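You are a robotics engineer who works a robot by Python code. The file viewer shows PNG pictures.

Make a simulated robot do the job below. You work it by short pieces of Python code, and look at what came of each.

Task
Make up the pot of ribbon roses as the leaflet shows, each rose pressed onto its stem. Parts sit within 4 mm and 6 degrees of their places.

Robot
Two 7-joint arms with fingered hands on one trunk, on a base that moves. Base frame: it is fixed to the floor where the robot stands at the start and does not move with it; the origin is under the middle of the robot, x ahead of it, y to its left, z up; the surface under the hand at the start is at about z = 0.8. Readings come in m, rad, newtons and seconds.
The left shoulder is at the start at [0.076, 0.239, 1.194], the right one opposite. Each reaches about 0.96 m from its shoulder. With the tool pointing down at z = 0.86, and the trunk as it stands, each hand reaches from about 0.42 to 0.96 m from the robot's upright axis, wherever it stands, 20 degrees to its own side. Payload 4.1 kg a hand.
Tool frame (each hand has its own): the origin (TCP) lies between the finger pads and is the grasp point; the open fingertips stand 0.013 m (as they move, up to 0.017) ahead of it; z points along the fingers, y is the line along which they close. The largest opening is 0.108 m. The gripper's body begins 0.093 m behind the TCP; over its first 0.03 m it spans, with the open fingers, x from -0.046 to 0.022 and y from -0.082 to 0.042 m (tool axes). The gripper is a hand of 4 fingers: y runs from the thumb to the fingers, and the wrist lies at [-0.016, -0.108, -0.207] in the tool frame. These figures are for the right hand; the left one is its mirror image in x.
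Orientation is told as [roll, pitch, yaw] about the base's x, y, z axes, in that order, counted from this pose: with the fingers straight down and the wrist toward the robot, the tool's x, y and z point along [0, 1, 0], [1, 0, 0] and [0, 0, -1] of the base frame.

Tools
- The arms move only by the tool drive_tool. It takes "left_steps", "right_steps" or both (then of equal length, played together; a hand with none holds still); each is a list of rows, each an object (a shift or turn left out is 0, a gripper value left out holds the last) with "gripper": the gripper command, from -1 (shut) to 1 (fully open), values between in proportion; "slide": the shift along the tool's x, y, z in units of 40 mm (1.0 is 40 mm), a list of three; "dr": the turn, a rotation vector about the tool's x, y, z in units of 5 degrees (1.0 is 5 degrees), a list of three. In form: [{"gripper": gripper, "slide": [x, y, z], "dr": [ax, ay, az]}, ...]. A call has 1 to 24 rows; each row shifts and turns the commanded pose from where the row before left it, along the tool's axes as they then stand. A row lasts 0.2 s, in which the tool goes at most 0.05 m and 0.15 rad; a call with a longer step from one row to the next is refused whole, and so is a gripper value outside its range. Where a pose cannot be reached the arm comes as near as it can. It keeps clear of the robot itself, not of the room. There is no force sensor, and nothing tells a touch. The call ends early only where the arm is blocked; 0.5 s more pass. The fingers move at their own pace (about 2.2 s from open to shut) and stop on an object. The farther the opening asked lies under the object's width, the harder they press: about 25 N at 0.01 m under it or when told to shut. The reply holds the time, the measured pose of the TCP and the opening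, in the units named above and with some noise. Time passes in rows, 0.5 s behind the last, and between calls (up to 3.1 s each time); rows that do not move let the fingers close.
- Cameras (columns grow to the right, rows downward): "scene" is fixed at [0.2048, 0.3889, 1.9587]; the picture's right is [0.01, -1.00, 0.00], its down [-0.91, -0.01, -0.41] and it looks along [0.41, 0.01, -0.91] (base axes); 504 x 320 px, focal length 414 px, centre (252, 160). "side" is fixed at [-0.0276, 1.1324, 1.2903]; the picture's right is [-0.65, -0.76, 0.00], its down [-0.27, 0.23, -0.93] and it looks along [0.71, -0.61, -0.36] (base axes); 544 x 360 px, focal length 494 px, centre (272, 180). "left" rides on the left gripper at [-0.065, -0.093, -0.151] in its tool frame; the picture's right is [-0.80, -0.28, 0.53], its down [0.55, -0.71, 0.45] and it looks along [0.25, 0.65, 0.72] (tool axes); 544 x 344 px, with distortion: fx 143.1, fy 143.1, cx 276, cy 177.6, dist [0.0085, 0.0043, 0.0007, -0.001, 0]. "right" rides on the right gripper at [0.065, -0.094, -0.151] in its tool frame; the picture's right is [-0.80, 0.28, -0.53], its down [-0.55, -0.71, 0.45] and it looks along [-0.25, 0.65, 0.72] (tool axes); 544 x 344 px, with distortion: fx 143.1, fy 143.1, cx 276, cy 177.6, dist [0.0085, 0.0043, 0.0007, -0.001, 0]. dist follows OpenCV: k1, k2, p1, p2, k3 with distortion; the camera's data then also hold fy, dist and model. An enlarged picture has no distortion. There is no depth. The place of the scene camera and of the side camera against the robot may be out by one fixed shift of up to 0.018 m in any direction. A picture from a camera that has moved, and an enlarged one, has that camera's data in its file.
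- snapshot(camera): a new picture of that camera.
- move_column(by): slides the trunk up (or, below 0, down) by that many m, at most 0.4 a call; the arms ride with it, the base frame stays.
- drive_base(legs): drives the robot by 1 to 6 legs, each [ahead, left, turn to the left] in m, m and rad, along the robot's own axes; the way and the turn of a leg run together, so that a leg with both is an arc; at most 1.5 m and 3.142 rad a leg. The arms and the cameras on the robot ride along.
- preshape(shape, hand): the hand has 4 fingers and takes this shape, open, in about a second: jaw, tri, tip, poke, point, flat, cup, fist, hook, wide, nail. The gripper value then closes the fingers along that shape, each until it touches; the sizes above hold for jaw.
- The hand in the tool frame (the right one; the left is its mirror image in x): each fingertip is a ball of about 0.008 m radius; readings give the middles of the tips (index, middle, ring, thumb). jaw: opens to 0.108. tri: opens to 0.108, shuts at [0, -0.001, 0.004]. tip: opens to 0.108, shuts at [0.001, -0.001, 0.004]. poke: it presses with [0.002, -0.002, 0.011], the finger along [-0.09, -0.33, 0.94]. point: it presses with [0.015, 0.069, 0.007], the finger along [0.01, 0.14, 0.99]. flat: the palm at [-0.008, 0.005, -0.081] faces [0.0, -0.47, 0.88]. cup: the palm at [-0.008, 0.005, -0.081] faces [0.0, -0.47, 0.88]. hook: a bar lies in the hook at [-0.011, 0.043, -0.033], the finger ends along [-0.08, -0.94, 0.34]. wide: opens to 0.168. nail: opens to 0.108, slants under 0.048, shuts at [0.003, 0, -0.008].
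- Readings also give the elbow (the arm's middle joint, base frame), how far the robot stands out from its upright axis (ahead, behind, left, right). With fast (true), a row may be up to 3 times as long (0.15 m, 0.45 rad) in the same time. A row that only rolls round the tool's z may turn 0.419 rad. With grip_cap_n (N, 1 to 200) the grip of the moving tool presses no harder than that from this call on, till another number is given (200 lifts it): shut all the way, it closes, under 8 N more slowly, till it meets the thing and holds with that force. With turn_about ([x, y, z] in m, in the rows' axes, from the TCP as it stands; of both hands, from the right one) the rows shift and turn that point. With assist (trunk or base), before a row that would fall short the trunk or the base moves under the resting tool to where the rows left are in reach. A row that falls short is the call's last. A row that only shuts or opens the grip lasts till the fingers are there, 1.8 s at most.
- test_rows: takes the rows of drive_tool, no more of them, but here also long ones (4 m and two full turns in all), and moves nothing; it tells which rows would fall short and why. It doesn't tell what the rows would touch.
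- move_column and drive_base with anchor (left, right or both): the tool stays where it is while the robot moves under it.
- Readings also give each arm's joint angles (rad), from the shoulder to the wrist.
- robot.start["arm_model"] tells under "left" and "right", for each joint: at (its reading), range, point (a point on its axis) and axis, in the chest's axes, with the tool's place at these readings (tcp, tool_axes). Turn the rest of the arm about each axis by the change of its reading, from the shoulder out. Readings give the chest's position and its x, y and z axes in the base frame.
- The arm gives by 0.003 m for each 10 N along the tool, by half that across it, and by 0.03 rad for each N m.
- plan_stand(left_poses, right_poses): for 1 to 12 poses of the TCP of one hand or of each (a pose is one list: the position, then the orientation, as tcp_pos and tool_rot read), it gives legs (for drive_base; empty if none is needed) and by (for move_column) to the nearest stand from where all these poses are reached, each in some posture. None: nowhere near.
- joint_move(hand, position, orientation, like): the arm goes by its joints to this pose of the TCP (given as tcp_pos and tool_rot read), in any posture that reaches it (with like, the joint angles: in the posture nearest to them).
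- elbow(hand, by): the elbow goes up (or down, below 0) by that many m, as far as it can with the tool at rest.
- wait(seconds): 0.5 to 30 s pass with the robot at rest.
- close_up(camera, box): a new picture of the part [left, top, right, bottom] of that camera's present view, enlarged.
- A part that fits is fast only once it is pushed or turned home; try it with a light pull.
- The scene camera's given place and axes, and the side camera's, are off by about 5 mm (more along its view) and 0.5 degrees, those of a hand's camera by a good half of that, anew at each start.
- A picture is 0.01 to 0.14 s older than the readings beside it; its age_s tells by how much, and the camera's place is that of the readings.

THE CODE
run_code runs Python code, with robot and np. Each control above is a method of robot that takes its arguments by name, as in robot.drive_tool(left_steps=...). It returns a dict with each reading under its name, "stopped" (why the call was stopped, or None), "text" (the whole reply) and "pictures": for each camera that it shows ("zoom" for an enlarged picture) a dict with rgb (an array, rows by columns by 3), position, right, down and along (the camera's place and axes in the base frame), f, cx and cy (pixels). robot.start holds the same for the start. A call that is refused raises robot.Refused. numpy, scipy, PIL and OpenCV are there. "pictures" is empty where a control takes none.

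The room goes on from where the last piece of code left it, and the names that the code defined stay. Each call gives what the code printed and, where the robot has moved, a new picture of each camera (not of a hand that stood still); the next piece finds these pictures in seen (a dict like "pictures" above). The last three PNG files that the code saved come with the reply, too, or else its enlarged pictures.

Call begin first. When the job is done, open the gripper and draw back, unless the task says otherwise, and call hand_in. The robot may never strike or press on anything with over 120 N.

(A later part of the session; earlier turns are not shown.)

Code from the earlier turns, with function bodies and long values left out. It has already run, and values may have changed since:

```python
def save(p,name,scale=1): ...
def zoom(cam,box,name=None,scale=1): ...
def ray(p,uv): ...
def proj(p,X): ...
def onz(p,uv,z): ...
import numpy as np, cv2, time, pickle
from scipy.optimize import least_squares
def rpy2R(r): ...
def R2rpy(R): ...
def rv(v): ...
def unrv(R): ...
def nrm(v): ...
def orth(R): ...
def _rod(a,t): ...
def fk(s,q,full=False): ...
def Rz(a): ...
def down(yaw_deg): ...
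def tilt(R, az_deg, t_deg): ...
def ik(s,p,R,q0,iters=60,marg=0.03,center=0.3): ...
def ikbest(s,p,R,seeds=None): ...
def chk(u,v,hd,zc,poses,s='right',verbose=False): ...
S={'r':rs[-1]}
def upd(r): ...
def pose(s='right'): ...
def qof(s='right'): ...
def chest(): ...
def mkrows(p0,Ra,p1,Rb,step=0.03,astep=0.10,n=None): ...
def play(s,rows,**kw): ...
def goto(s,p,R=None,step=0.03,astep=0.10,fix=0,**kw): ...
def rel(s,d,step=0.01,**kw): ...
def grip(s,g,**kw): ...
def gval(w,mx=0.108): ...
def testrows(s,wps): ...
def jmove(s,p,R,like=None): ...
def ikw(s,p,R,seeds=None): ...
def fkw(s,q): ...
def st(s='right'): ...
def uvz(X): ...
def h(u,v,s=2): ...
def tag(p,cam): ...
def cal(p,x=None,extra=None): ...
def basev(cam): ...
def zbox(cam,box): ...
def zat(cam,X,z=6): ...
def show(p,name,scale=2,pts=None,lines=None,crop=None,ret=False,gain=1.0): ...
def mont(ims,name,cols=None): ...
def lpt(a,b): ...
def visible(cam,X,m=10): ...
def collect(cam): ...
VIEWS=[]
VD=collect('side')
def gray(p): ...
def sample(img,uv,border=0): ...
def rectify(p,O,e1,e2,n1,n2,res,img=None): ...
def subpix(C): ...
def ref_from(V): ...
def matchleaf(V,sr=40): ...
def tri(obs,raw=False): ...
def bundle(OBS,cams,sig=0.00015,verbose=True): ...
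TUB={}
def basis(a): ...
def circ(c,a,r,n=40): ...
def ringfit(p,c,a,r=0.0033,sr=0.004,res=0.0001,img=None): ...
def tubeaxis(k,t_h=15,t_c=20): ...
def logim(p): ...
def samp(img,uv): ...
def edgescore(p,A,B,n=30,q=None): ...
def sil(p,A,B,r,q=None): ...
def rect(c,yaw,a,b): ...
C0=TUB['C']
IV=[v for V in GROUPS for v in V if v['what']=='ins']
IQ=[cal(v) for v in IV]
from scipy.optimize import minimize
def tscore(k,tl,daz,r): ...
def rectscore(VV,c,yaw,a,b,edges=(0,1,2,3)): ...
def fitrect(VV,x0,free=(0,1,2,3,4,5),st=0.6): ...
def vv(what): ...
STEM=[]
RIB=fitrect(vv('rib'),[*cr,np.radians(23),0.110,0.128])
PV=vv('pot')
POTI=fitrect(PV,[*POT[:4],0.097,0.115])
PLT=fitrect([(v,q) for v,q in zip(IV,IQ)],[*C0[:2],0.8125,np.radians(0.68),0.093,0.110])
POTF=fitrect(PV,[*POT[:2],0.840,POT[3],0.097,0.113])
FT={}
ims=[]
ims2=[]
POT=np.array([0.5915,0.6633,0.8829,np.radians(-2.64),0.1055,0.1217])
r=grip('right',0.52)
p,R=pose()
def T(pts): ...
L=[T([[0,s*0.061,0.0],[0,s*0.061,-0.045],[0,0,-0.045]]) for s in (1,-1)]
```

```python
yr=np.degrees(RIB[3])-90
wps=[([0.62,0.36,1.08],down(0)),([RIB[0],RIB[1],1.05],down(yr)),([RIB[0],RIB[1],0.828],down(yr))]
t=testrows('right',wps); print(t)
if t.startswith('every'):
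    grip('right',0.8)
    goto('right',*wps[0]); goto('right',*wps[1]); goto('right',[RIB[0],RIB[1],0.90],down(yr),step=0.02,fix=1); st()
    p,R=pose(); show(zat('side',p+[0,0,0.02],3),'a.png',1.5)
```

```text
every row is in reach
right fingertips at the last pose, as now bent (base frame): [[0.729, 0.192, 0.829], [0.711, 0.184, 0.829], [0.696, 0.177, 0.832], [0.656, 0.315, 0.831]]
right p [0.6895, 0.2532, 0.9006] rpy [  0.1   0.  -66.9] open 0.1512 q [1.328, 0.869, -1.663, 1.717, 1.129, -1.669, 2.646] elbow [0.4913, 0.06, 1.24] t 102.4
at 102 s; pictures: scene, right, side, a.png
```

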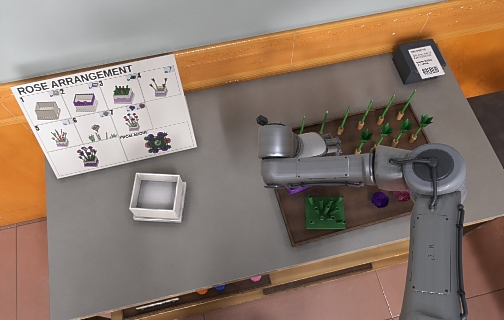

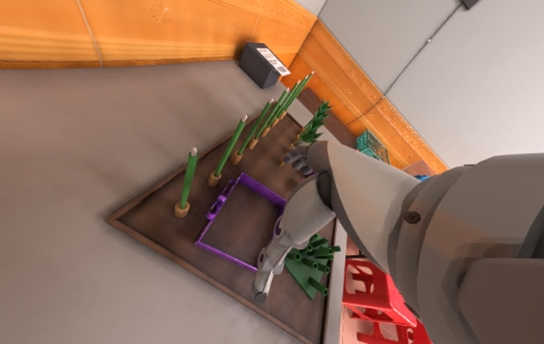

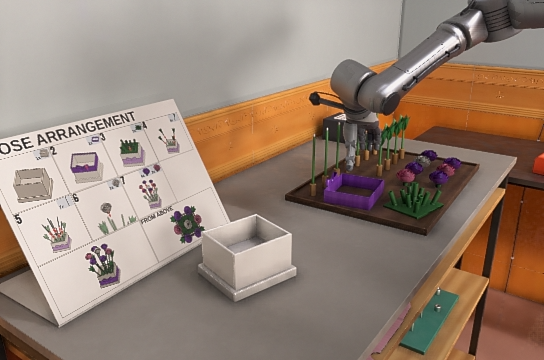

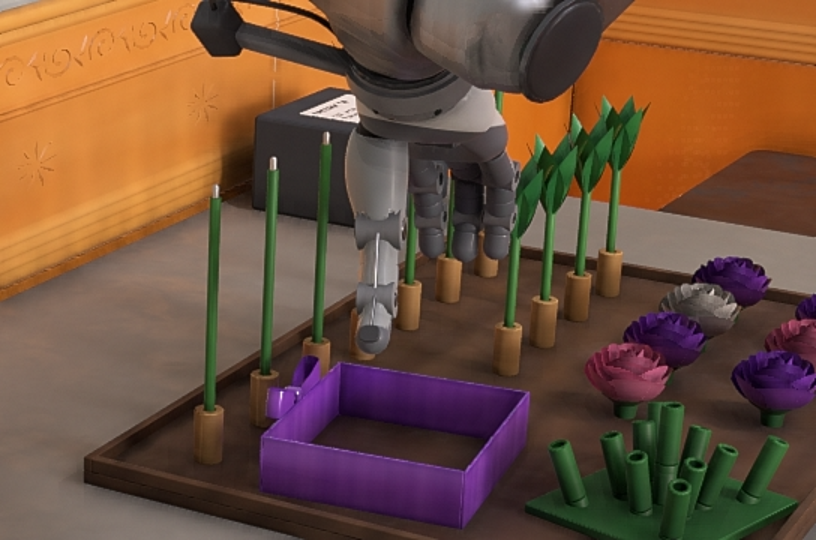

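```python
goto('right',[RIB[0],RIB[1],0.828],down(yr),step=0.012,fix=1); st()
r=grip('right',0.35,grip_cap_n=8); r=upd(robot.wait(seconds=0.6)); print(r['right_opening'],r['right_fingertips'])
rel('right',[0,0,0.03],step=0.006); st(); print(S['r']['right_fingertips'])
p,R=pose(); show(zat('side',p+[0,0,0.02],4),'a.png',1.5); show(zat('right',p,2),'b.png',1.5)
```

```text
right p [0.6908, 0.2523, 0.8273] rpy [  0.1   0.  -66.9] open 0.1512 q [1.241, 0.789, -1.719, 1.597, 1.058, -1.573, 2.662] elbow [0.4895, 0.0773, 1.1986] t 104.7
0.1341 [[0.0092, 0.0687, -0.0012], [-0.0095, 0.0686, -0.0013], [-0.0277, 0.0689, -0.0046], [-0.0085, -0.0744, -0.0034]]
right p [0.6888, 0.2512, 0.8582] rpy [ -0.1   0.  -66.9] open 0.1299 q [1.272, 0.827, -1.693, 1.656, 1.082, -1.616, 2.656] elbow [0.4889, 0.069, 1.2167] t 108.1
[[0.0092, 0.0696, -0.0002], [-0.0098, 0.0687, 0.0001], [-0.0268, 0.0687, -0.0024], [-0.0088, -0.0731, -0.0038]]
at 108 s; pictures: scene, right, side, a.png, b.png
```

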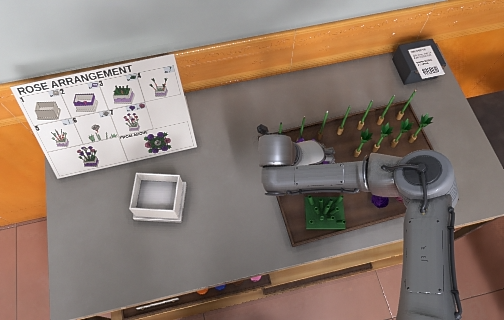

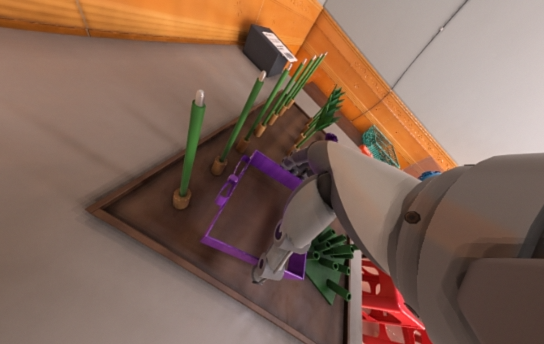

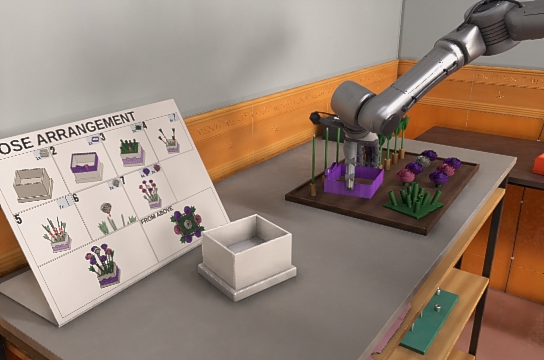

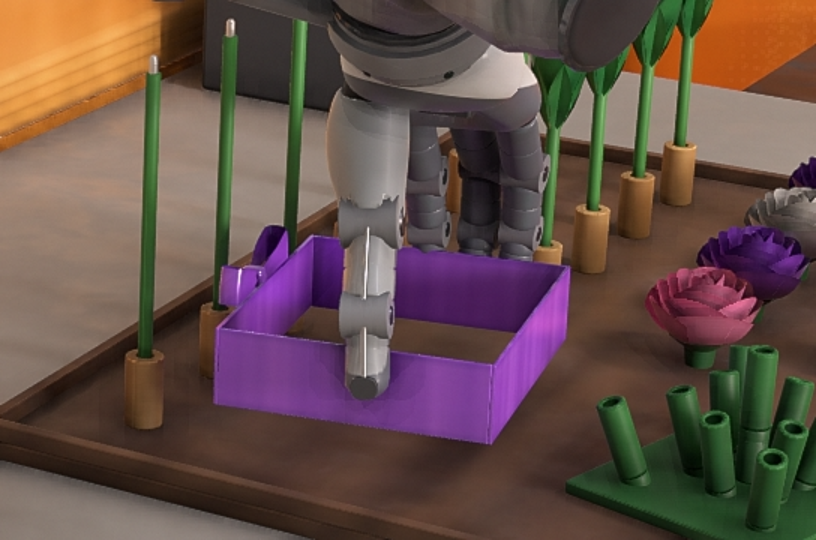

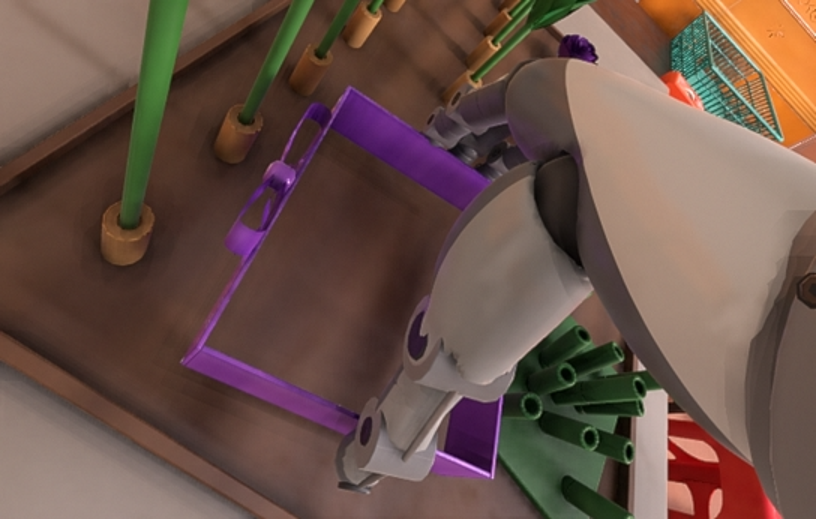

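```python
yp=np.degrees(POT[3])+90
wps=[([0.672,0.255,0.90],down(yr)),([0.65,0.28,1.01],down(yr)),([0.60,0.46,1.01],down(10)),([POT[0],POT[1],0.98],down(yp)),([POT[0],POT[1],0.865],down(yp))]
t=testrows('right',wps); print(t)
if t.startswith('every'):
    for w in wps[:4]: goto('right',*w,step=0.02,astep=0.08)
    goto('right',[POT[0],POT[1],0.925],down(yp),step=0.012); upd(robot.wait(seconds=0.6)); st()
    p,R=pose()
    Lr=[rect(p+[0,0,0.0113],POT[3],RIB[4],RIB[5]),rect(p+[0,0,0.0113-0.0315],POT[3],RIB[4],RIB[5]),(rect(POT[:3],*POT[3:]),(255,0,0))]
    a=zat('side',p+[0,0,-0.02],4.5); b=zat('right',p+[0,0,-0.02],2.2); c=zat('scene',p,5)
    show(a,'a.png',2,lines=Lr); show(b,'b.png',2,lines=Lr); show(c,'c.png',1.5,lines=Lr)
```

```text
every row is in reach
right fingertips at the last pose, as now bent (base frame): [[0.584, 0.731, 0.866], [0.602, 0.73, 0.866], [0.619, 0.73, 0.869], [0.596, 0.588, 0.869]]
goto err mm [-2.3  0.6  2.2] deg 0.5
right p [0.5927, 0.6635, 0.924] rpy [-0.1  0.1 87.7] open 0.1127 q [1.562, 0.401, -1.733, 1.384, 1.682, -0.475, 0.002] elbow [0.4968, 0.2571, 1.2752] t 122.1
at 122 s; pictures: scene, right, side, a.png, b.png, c.png
```

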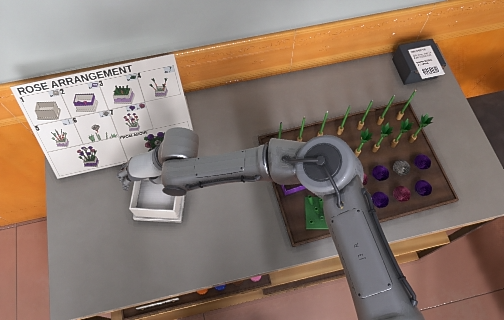

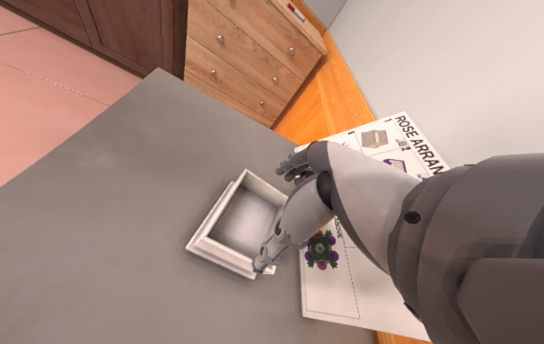

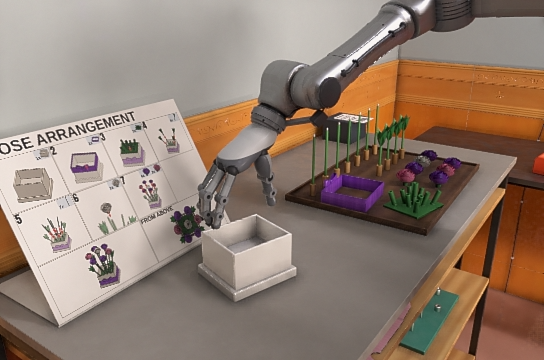

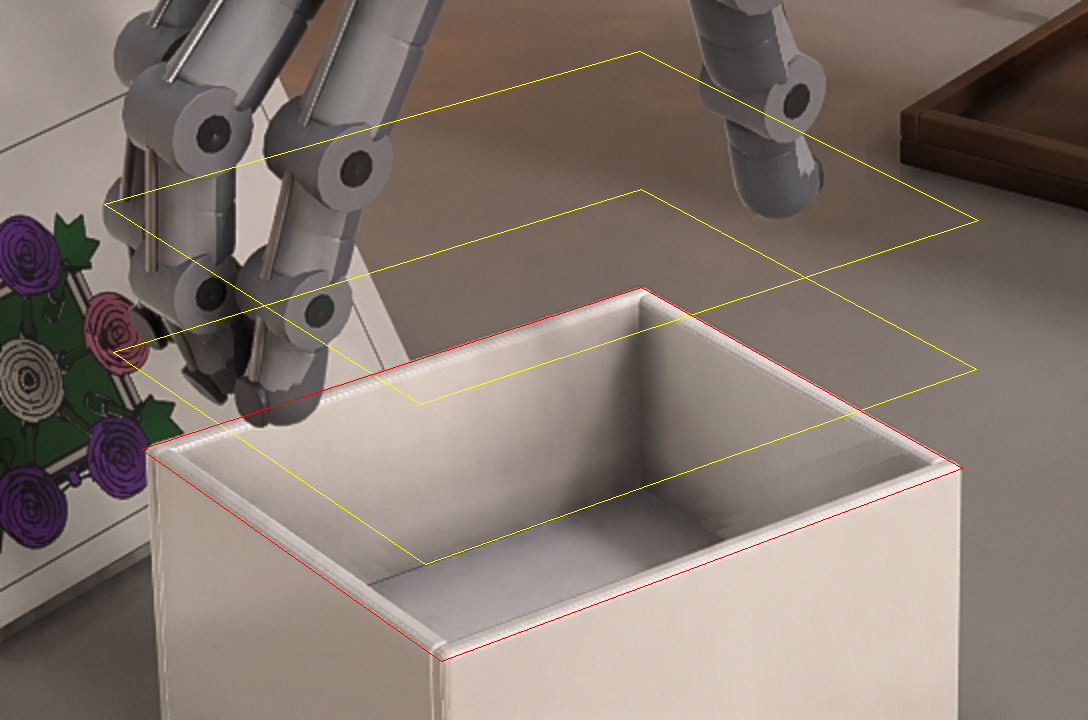

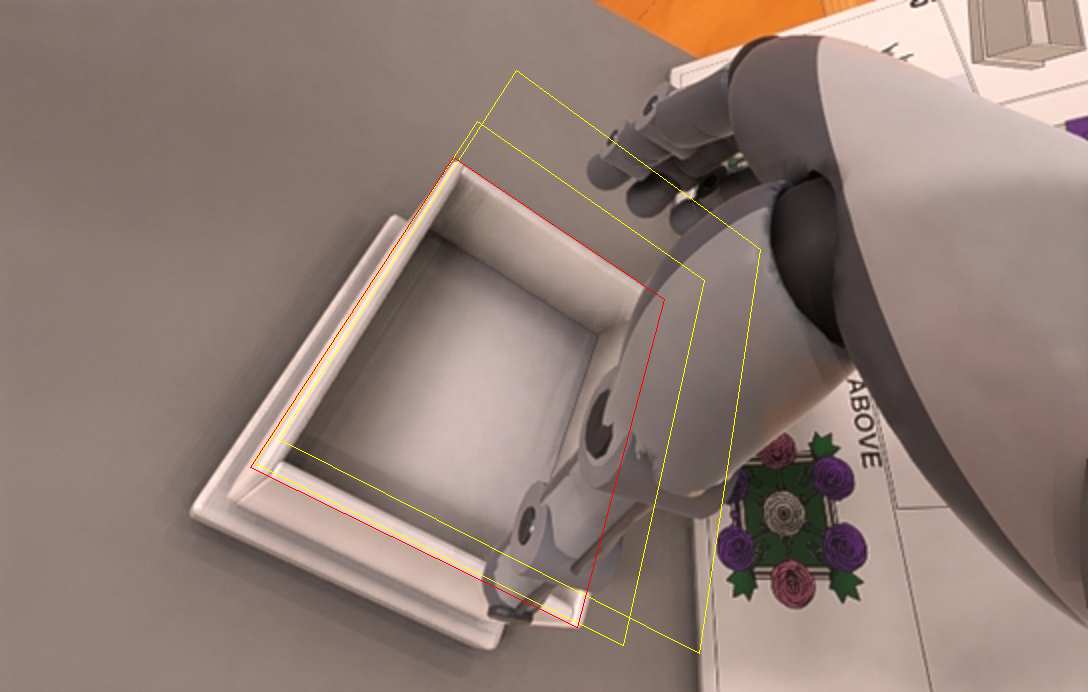

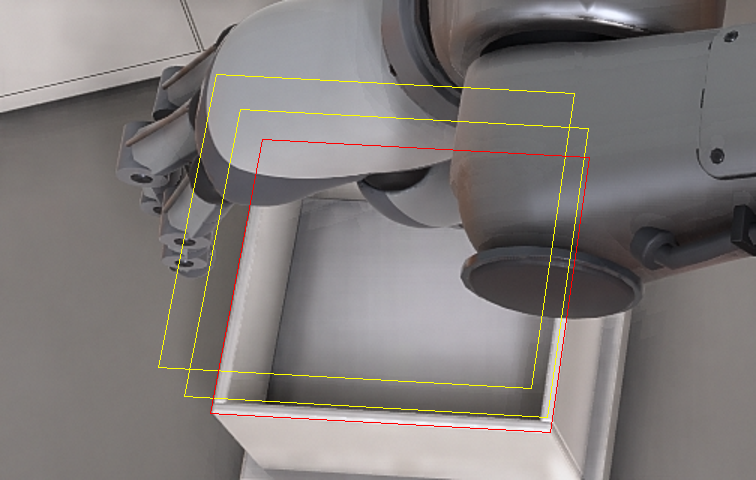

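```python
goto('right',[0.59,0.60,1.0],down(60)); goto('right',[0.60,0.16,1.04],down(30)); upd(robot.wait(seconds=0.6))
a=zat('side',[0.69,0.253,0.85],5); b=zat('right',[0.69,0.253,0.83],3); 
L=[rect(RIB[:3],*RIB[3:])]
show(a,'a.png',2,lines=L,pts=STEM); show(b,'b.png',2,lines=L,pts=STEM+list(TUB.values()))
```

```text
at 128 s; pictures: scene, right, side, a.png, b.png
```

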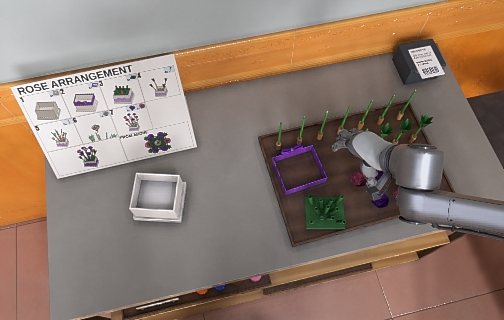

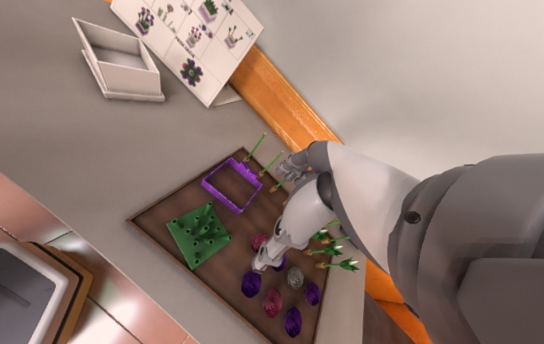

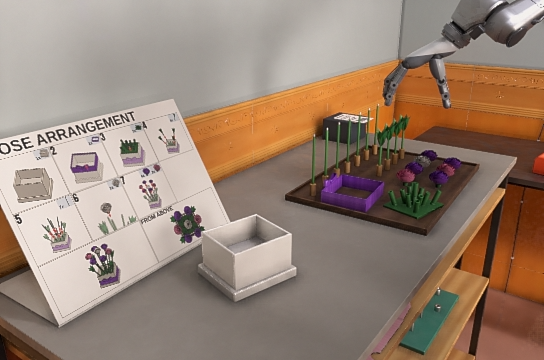

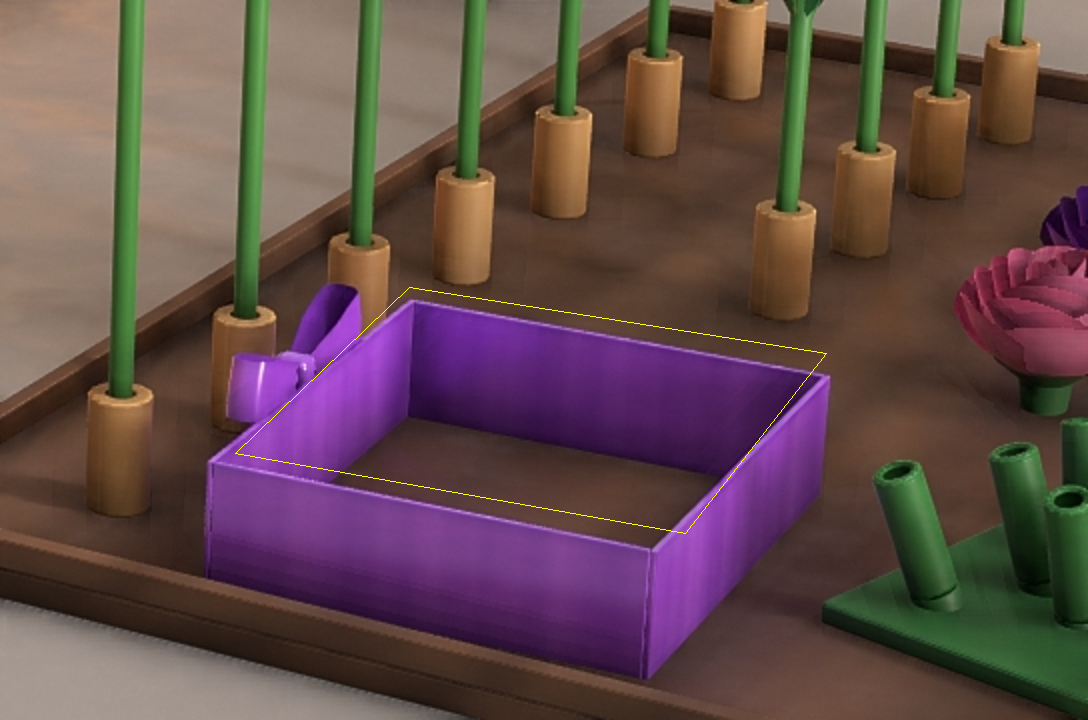

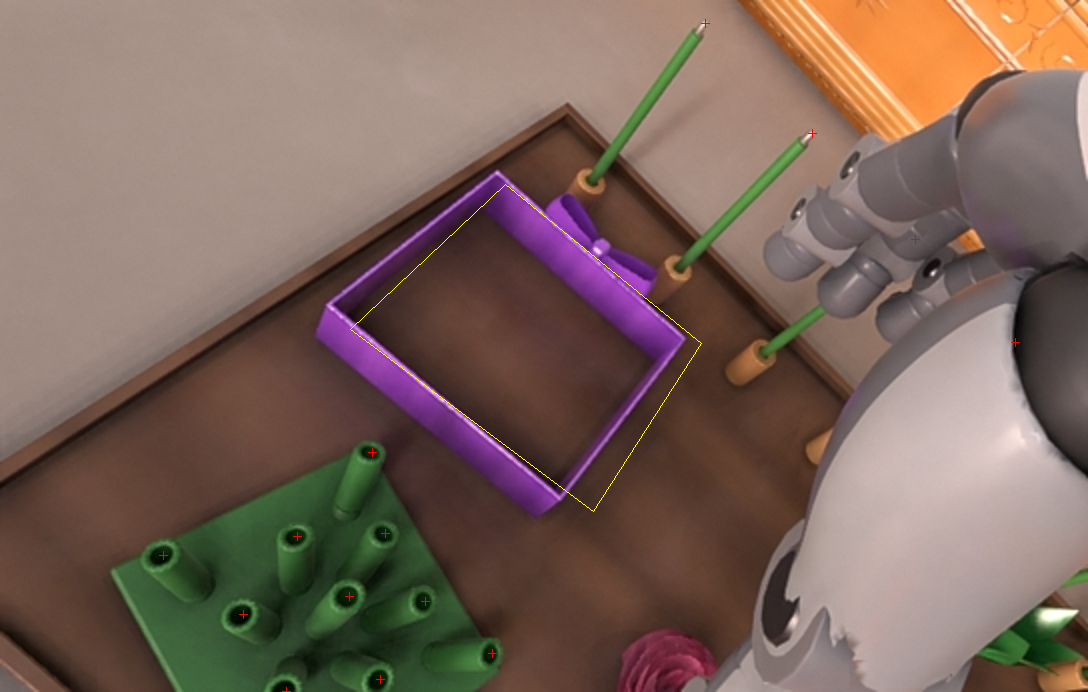

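```python
cs_=[tri([(a,h(*x)),(b,h(*y))])[0] for x,y in [((210,463),(498,171)),((414,301),(685,338)),((830,376),(560,499)),((651,551),(327,305))]]
cr=np.mean(cs_,0); d=cs_[0]-cs_[1]+cs_[3]-cs_[2]
RIB2=fitrect([(a,cal(a)),(b,cal(b))],[cr[0],cr[1],RIB[2],np.arctan2(d[1],d[0])-np.pi/2,RIB[4],RIB[5]],free=(0,1,3)); print(cr,RIB2,np.degrees(RIB2[3]))
yr=np.degrees(RIB2[3])-90; Rg=down(yr); pg=np.array([RIB2[0],RIB2[1],0.823])+Rg@[0.004,0,0]
grip('right',0.8)
goto('right',[0.64,0.26,1.05],down(-20)); goto('right',pg+[0,0,0.2],Rg); goto('right',pg+[0,0,0.05],Rg,step=0.02); goto('right',pg,Rg,step=0.012,fix=1)
def ft(): r=S['r']; print(r['time'],r['right_opening'],(np.array(r['right_fingertips'])*1000).round(1).tolist())
grip('right',-1,grip_cap_n=15); ft()
for i in range(2): upd(robot.wait(seconds=1)); ft()
rel('right',[0,0,0.008],step=0.004); ft()
ims=[]
for i in range(3):
    upd(robot.wait(seconds=2)); ft(); p,R=pose(); ims.append(show(zat('side',p,6),None,1,ret=True))
ims.append(show(zat('right',p,2),None,1,ret=True)); mont(ims,'a.png',2)
```

```text
[0.6857 0.2633 0.8387] [0.6867 0.2636 0.8386 0.3468 0.1093 0.1274] 19.867445127974932
140.0 0.1359 [[9.1, 71.3, -2.2], [-10.1, 67.8, 1.0], [-27.0, 68.3, -3.3], [-9.8, -79.9, -6.5]]
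141.0 0.1335 [[10.0, 67.8, -1.1], [-9.3, 66.8, 1.1], [-26.8, 66.5, -1.7], [-8.7, -76.8, -5.0]]
142.0 0.1334 [[10.0, 67.8, -1.1], [-10.5, 66.2, 1.0], [-26.8, 66.5, -1.7], [-8.6, -78.2, -4.6]]
142.9 0.1341 [[9.0, 67.1, -1.0], [-10.5, 66.2, 1.0], [-26.6, 66.3, -0.5], [-9.6, -78.4, -5.6]]
144.9 0.1338 [[9.0, 67.1, -1.0], [-8.8, 66.0, 0.2], [-26.6, 66.3, -0.5], [-10.2, -78.0, -6.1]]
146.9 0.1306 [[8.7, 66.6, -0.3], [-9.8, 65.0, 2.1], [-26.7, 65.0, -0.9], [-8.6, -76.8, -4.7]]
148.9 0.1308 [[9.4, 65.5, -0.8], [-9.2, 64.8, 2.0], [-26.7, 65.0, -0.9], [-8.6, -76.8, -4.7]]
at 149 s; pictures: scene, right, side, a.png
```

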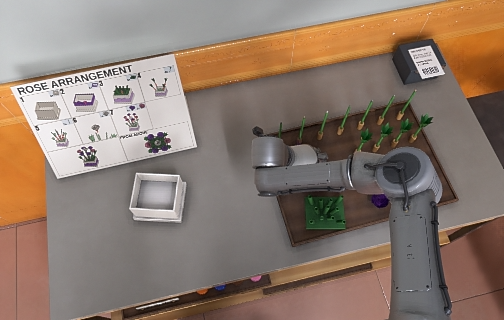

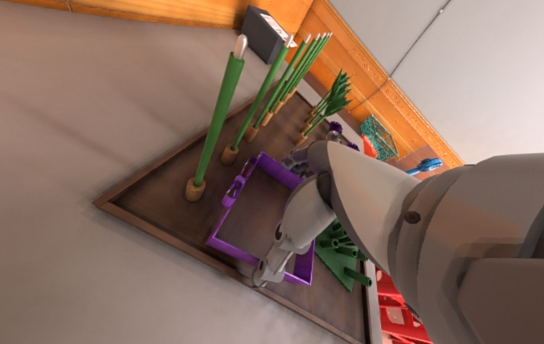

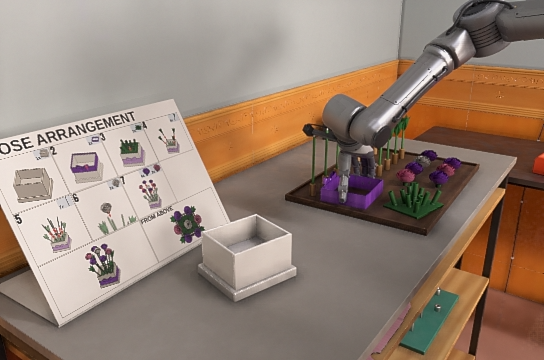

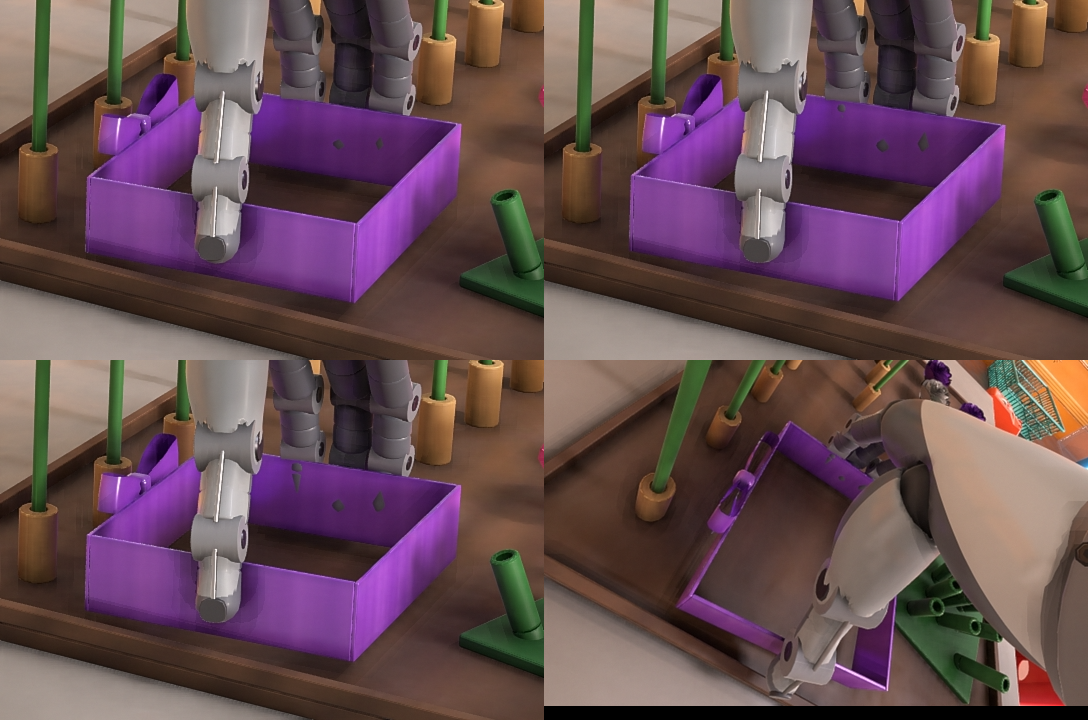

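```python
def held(minw):
    f=np.array(S['r']['right_fingertips']); return f[0,1]-f[3,1]-0.016>minw
steps=[(pg+[-0.008,0.005,0.035],Rg),([0.62,0.38,0.86],Rg),([0.60,0.45,0.86],down(-30)),([0.60,0.45,0.86],down(30)),([0.60,0.45,0.86],down(yp))]
print(testrows('right',steps).split('\n')[0])
for w in steps:
    goto('right',*w,step=0.015,astep=0.08); ft()
    if not held(0.118): print('lost'); break
st(); p,R=pose(); show(zat('side',p,4.5),'a.png',1.5); show(zat('right',p,2),'b.png',1.5)
```

```text
every row is in reach
149.8 0.1318 [[9.4, 65.5, -0.8], [-9.2, 64.8, 2.0], [-26.7, 65.0, -0.9], [-8.6, -76.8, -4.7]]
152.3 0.133 [[9.0, 65.6, 0.7], [-10.1, 65.4, 2.4], [-26.7, 65.0, -0.9], [-9.8, -79.3, -6.2]]
154.8 0.1331 [[9.0, 65.6, 0.7], [-10.1, 65.4, 2.4], [-26.7, 65.0, -0.9], [-9.8, -79.3, -6.2]]
158.1 0.1331 [[9.0, 65.6, 0.7], [-10.1, 65.4, 2.4], [-26.7, 65.0, -0.9], [-9.8, -79.3, -6.2]]
161.3 0.1333 [[9.0, 65.5, 0.0], [-10.1, 65.4, 2.4], [-26.7, 65.0, -0.9], [-9.8, -79.3, -6.2]]
right p [0.5993, 0.452, 0.8597] rpy [-0.1 -0.2 87.1] open 0.1333 q [1.552, 0.771, -2.239, 1.599, 0.204, 0.147, 1.328] elbow [0.5013, 0.1145, 1.2934] t 161.3
at 161 s; pictures: scene, right, side, a.png, b.png
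```

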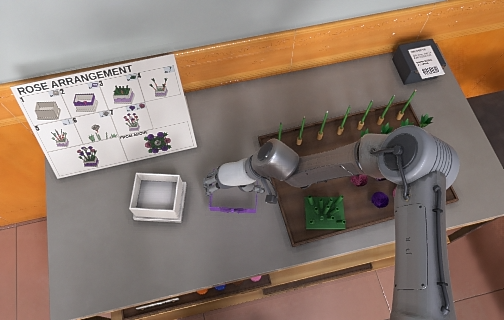

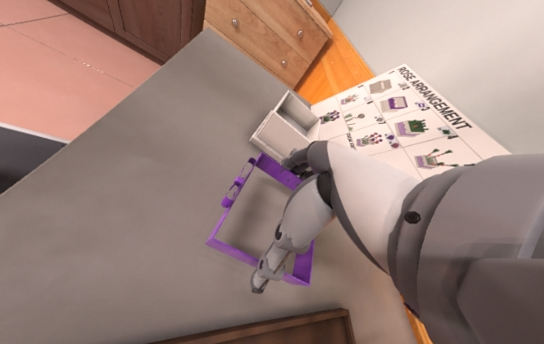

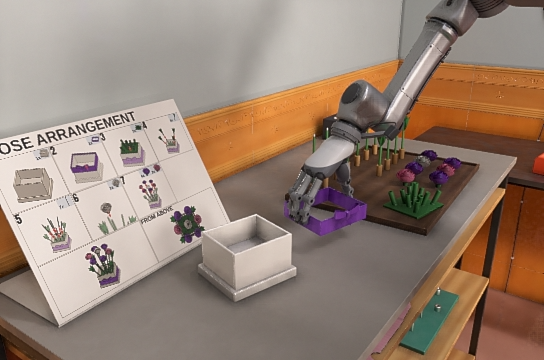

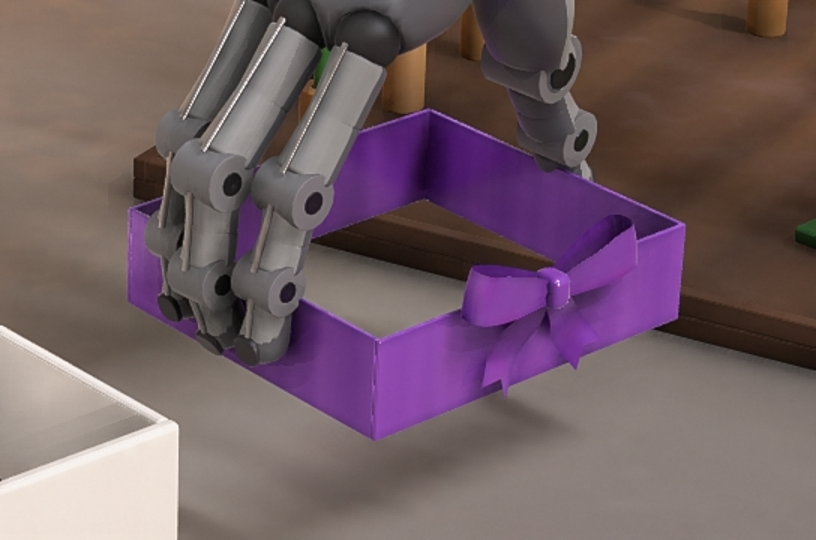

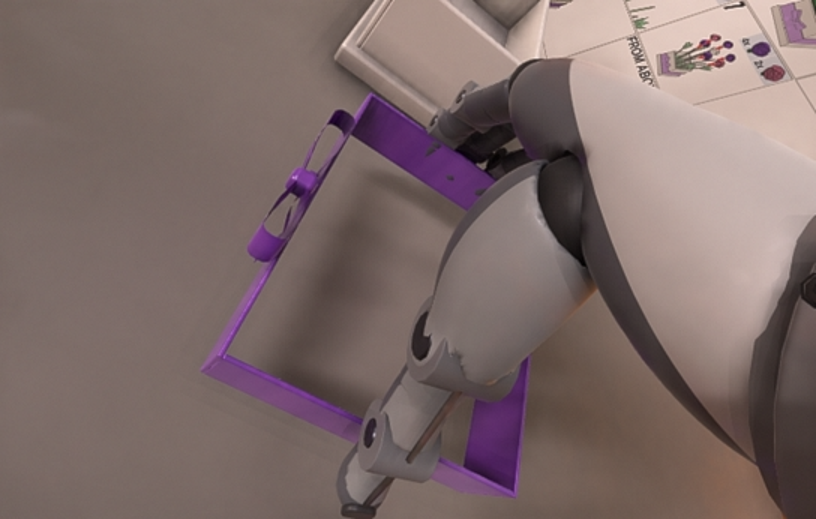

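```python
lib=r'''
def fitpose(model_obs,c0,R0_,free=6):
    def f(x):
        R=rv(x[3:])@R0_; c=c0+x[:3]
        return np.concatenate([proj(cal(p),c+R@np.array(m))[0]-np.array(uv) for p,m,uv in model_obs])
    s=least_squares(f,np.zeros(6),x_scale=[1e-3]*3+[1e-2]*3)
    return c0+s.x[:3],rv(s.x[3:])@R0_,np.abs(s.fun).max()
def fitedges(views,segs,c0,R0_,st=0.5):
    VV=[(v,cal(v)) for v in views]
    def f(y):
        R=rv(y[3:]*0.01)@R0_; c=c0+y[:3]*1e-3
        return -sum(edgescore(v,c+R@(A+(B-A)*.05),c+R@(A+(B-A)*.95),30,q) for v,q in VV for A,B in segs)
    y=np.zeros(6)
    for k in range(2): y=minimize(f,y,method='Nelder-Mead',options=dict(initial_simplex=y+np.vstack([np.zeros(6),np.eye(6)*st]),xatol=.02,fatol=1e-3)).x
    return c0+y[:3]*1e-3,rv(y[3:]*0.01)@R0_
def boxsegs(a,b,z0,z1):
    P=rect([0,0,z0],0,a,b); Q=rect([0,0,z1],0,a,b)
    return [(P[i],P[i+1]) for i in range(4)]+[(Q[i],Q[i+1]) for i in range(4)]+[(P[i],Q[i]) for i in range(4)]
def seglines(segs,c,R,col=(255,255,0)): return [([c+R@A,c+R@B],col) for A,B in segs]
def intool(c,R,s='right'):
    p,Rt=pose(s); return Rt.T@(c-p),Rt.T@R
def fromtool(G,s='right'):
    p,Rt=pose(s); return p+Rt@G[0],Rt@G[1]
def toolfor(G,c,R):
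    Rt=R@G[1].T; return np.array(c)-Rt@G[0],Rt
from scipy.optimize import minimize
'''
open('lib9.py','w').write(lib); exec(lib)
p,R=pose(); a=zat('side',p,4.5); b=zat('right',p,2)
A_,B_,H_=RIB[4]/2,RIB[5]/2,0.0315
ob=[(a,[A_,B_,0],h(129,207,1.5)),(a,[A_,-B_,0],h(429,109,1.5)),(a,[-A_,-B_,0],h(685,223,1.5)),(a,[-A_,B_,0],h(377,340,1.5)),(a,[A_,B_,-H_],h(129,302,1.5)),(a,[-A_,B_,-H_],h(375,440,1.5)),(a,[-A_,-B_,-H_],h(680,318,1.5)),
(b,[-A_,B_,0],h(371,95,1.5)),(b,[-A_,-B_,0],h(202,370,1.5)),(b,[A_,-B_,0],h(515,496,1.5))]
c,Rr,e=fitpose(ob,p+[0,0,0.015],Rz(POT[3])); print(c,np.degrees(unrv(Rr)),e)
G=intool(c,Rr); print(G[0])
RSEG=boxsegs(RIB[4],RIB[5],0,-H_)
pt,Rt=toolfor(G,[POT[0],POT[1],POT[2]+H_+0.012],Rz(POT[3]))
goto('right',[p[0],p[1],0.925],Rt,step=0.015); goto('right',pt+[0,0,0.01],Rt,step=0.015); goto('right',pt,Rt,step=0.01,fix=1); upd(robot.wait(seconds=0.5)); ft()
p,R=pose(); a=zat('side',p+[0,0,-0.02],4.5); b=zat('right',p,2); s_=zat('scene',p,5)
c,Rr=fitedges([a,b,s_],RSEG,*fromtool(G)); print(c-POT[:3],np.degrees(unrv(Rr@Rz(-POT[3]))))
L=seglines(RSEG,c,Rr)+[(rect(POT[:3],*POT[3:]),(255,0,0))]
show(a,'a.png',2,lines=L); show(b,'b.png',2,lines=L)
```

```text
[0.6037 0.4472 0.8744] [-0.0772 -1.8688 -2.0674] 10.566351737904796
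[-0.0046 -0.0045 -0.0147]
168.9 0.1331 [[9.0, 65.5, 0.0], [-8.9, 64.5, 2.0], [-26.7, 65.0, -0.9], [-10.3, -77.8, -6.4]]
[-0.0006  0.0012  0.0425] [ 0.0046  0.4059 -0.0046]
at 169 s; pictures: scene, right, side, a.png, b.png
```

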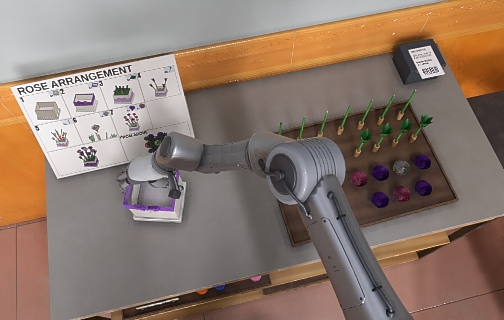

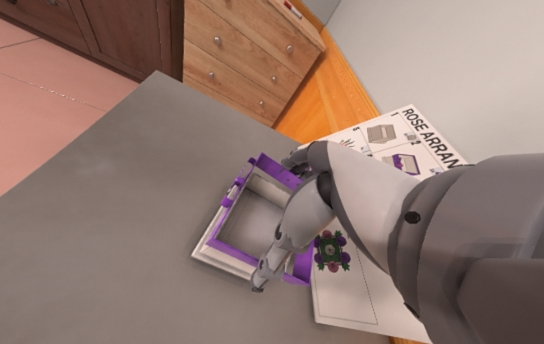

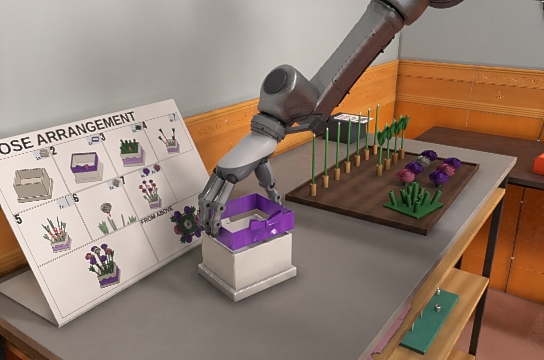

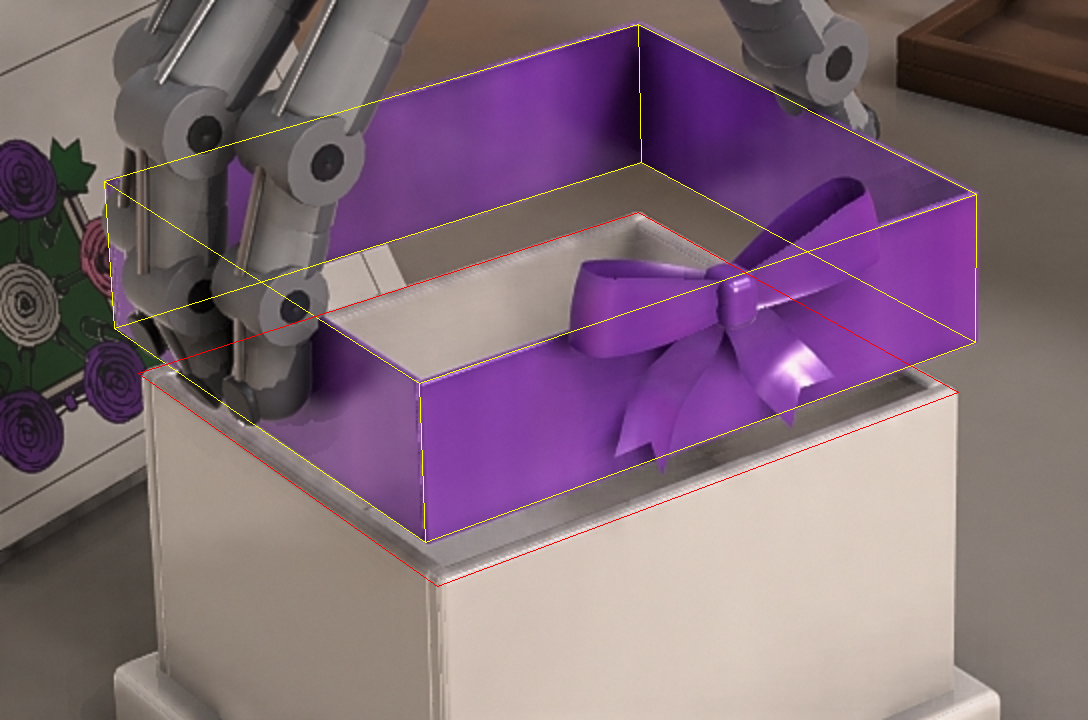

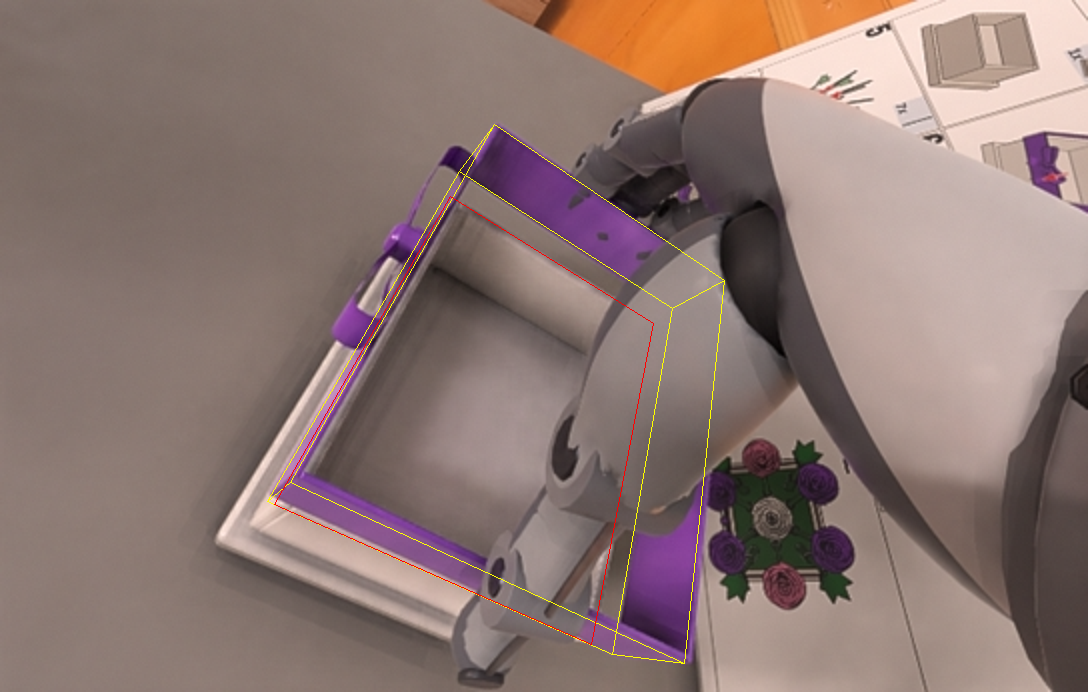

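```python
ims=[]
for m in ([-A_,-B_,-0.015],[-A_,B_,-0.015],[A_,-B_,-0.015]):
    v=zat('right',c+Rr@np.array(m),6); ims.append(show(v,None,1,lines=L,ret=True,gain=1.3))
ims.append(show(s_,None,1,lines=L,ret=True)); mont(ims,'a.png',2)
```

```text
at 169 s; pictures: a.png
```

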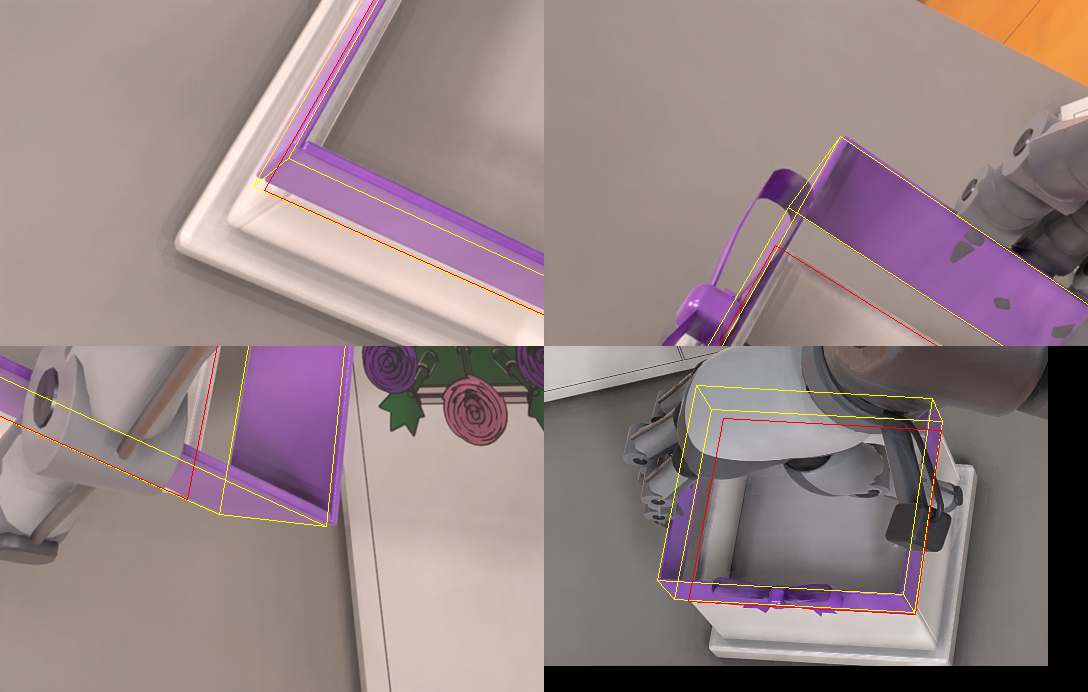

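```python
def ribmeas():
    global c,Rr,G,a,b,s_
    upd(robot.wait(seconds=0.5)); p,R=pose(); a=zat('side',p+[0,0,-0.02],4.5); s_=zat('scene',p,5)
    c,Rr=fitedges([a,s_],RSEG,*fromtool(G)); G=intool(c,Rr); print('ribbon-pot mm',((c-POT[:3])*1000).round(1),'deg',np.degrees(unrv(Rr@Rz(-POT[3]))).round(2),'tcp',p)
G=intool(c,Rr)
rel('right',[0.0006,-0.0012,-0.008],step=0.004); ribmeas()
show(a,'a.png',2,lines=seglines(RSEG,c,Rr)+[(rect(POT[:3],*POT[3:]),(255,0,0))])
```

```text
ribbon-pot mm [-0.1  0.6 34.9] deg [-0.14  0.31  0.15] tcp [0.5856 0.6671 0.9027]
at 171 s; pictures: scene, right, side, a.png
```

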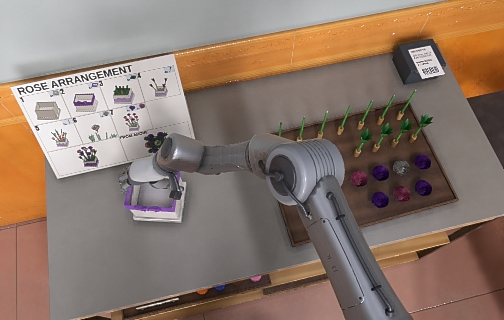

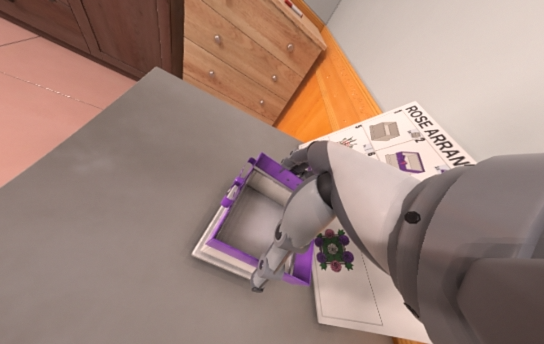

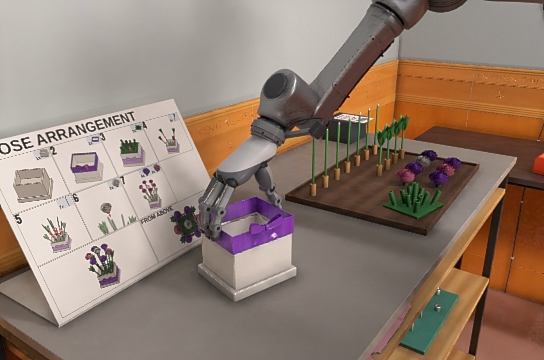

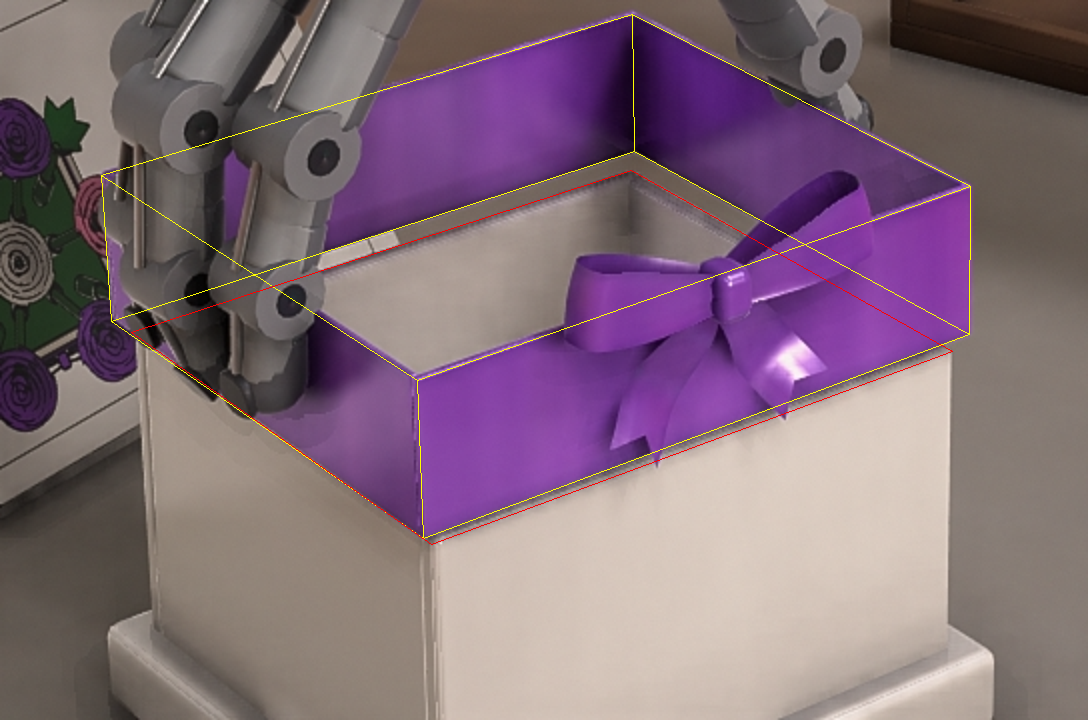

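```python
rel('right',[0,-0.0005,-0.010],step=0.002); ribmeas(); ft()
if abs(c[2]-POT[2]-0.025)<0.002:
    rel('right',[0,0,-0.019],step=0.003); ribmeas(); ft()
show(a,'a.png',1.5,lines=seglines(RSEG,c,Rr)+[(rect(POT[:3],*POT[3:]),(255,0,0))])
```

```text
ribbon-pot mm [-0.3 -0.1 23.6] deg [-0.3  -0.24  0.15] tcp [0.5877 0.6668 0.8931]
172.7 0.1319 [[8.4, 66.3, 0.2], [-9.5, 64.5, 1.5], [-26.7, 65.0, -0.9], [-10.4, -78.2, -6.0]]
ribbon-pot mm [-0.3 -0.2  6.8] deg [-0.05 -0.1   0.26] tcp [0.5877 0.6655 0.8756]
175.2 0.1325 [[9.3, 65.0, -0.3], [-9.0, 65.0, 2.1], [-26.7, 65.0, -0.9], [-10.4, -78.2, -6.0]]
at 175 s; pictures: scene, right, side, a.png
```

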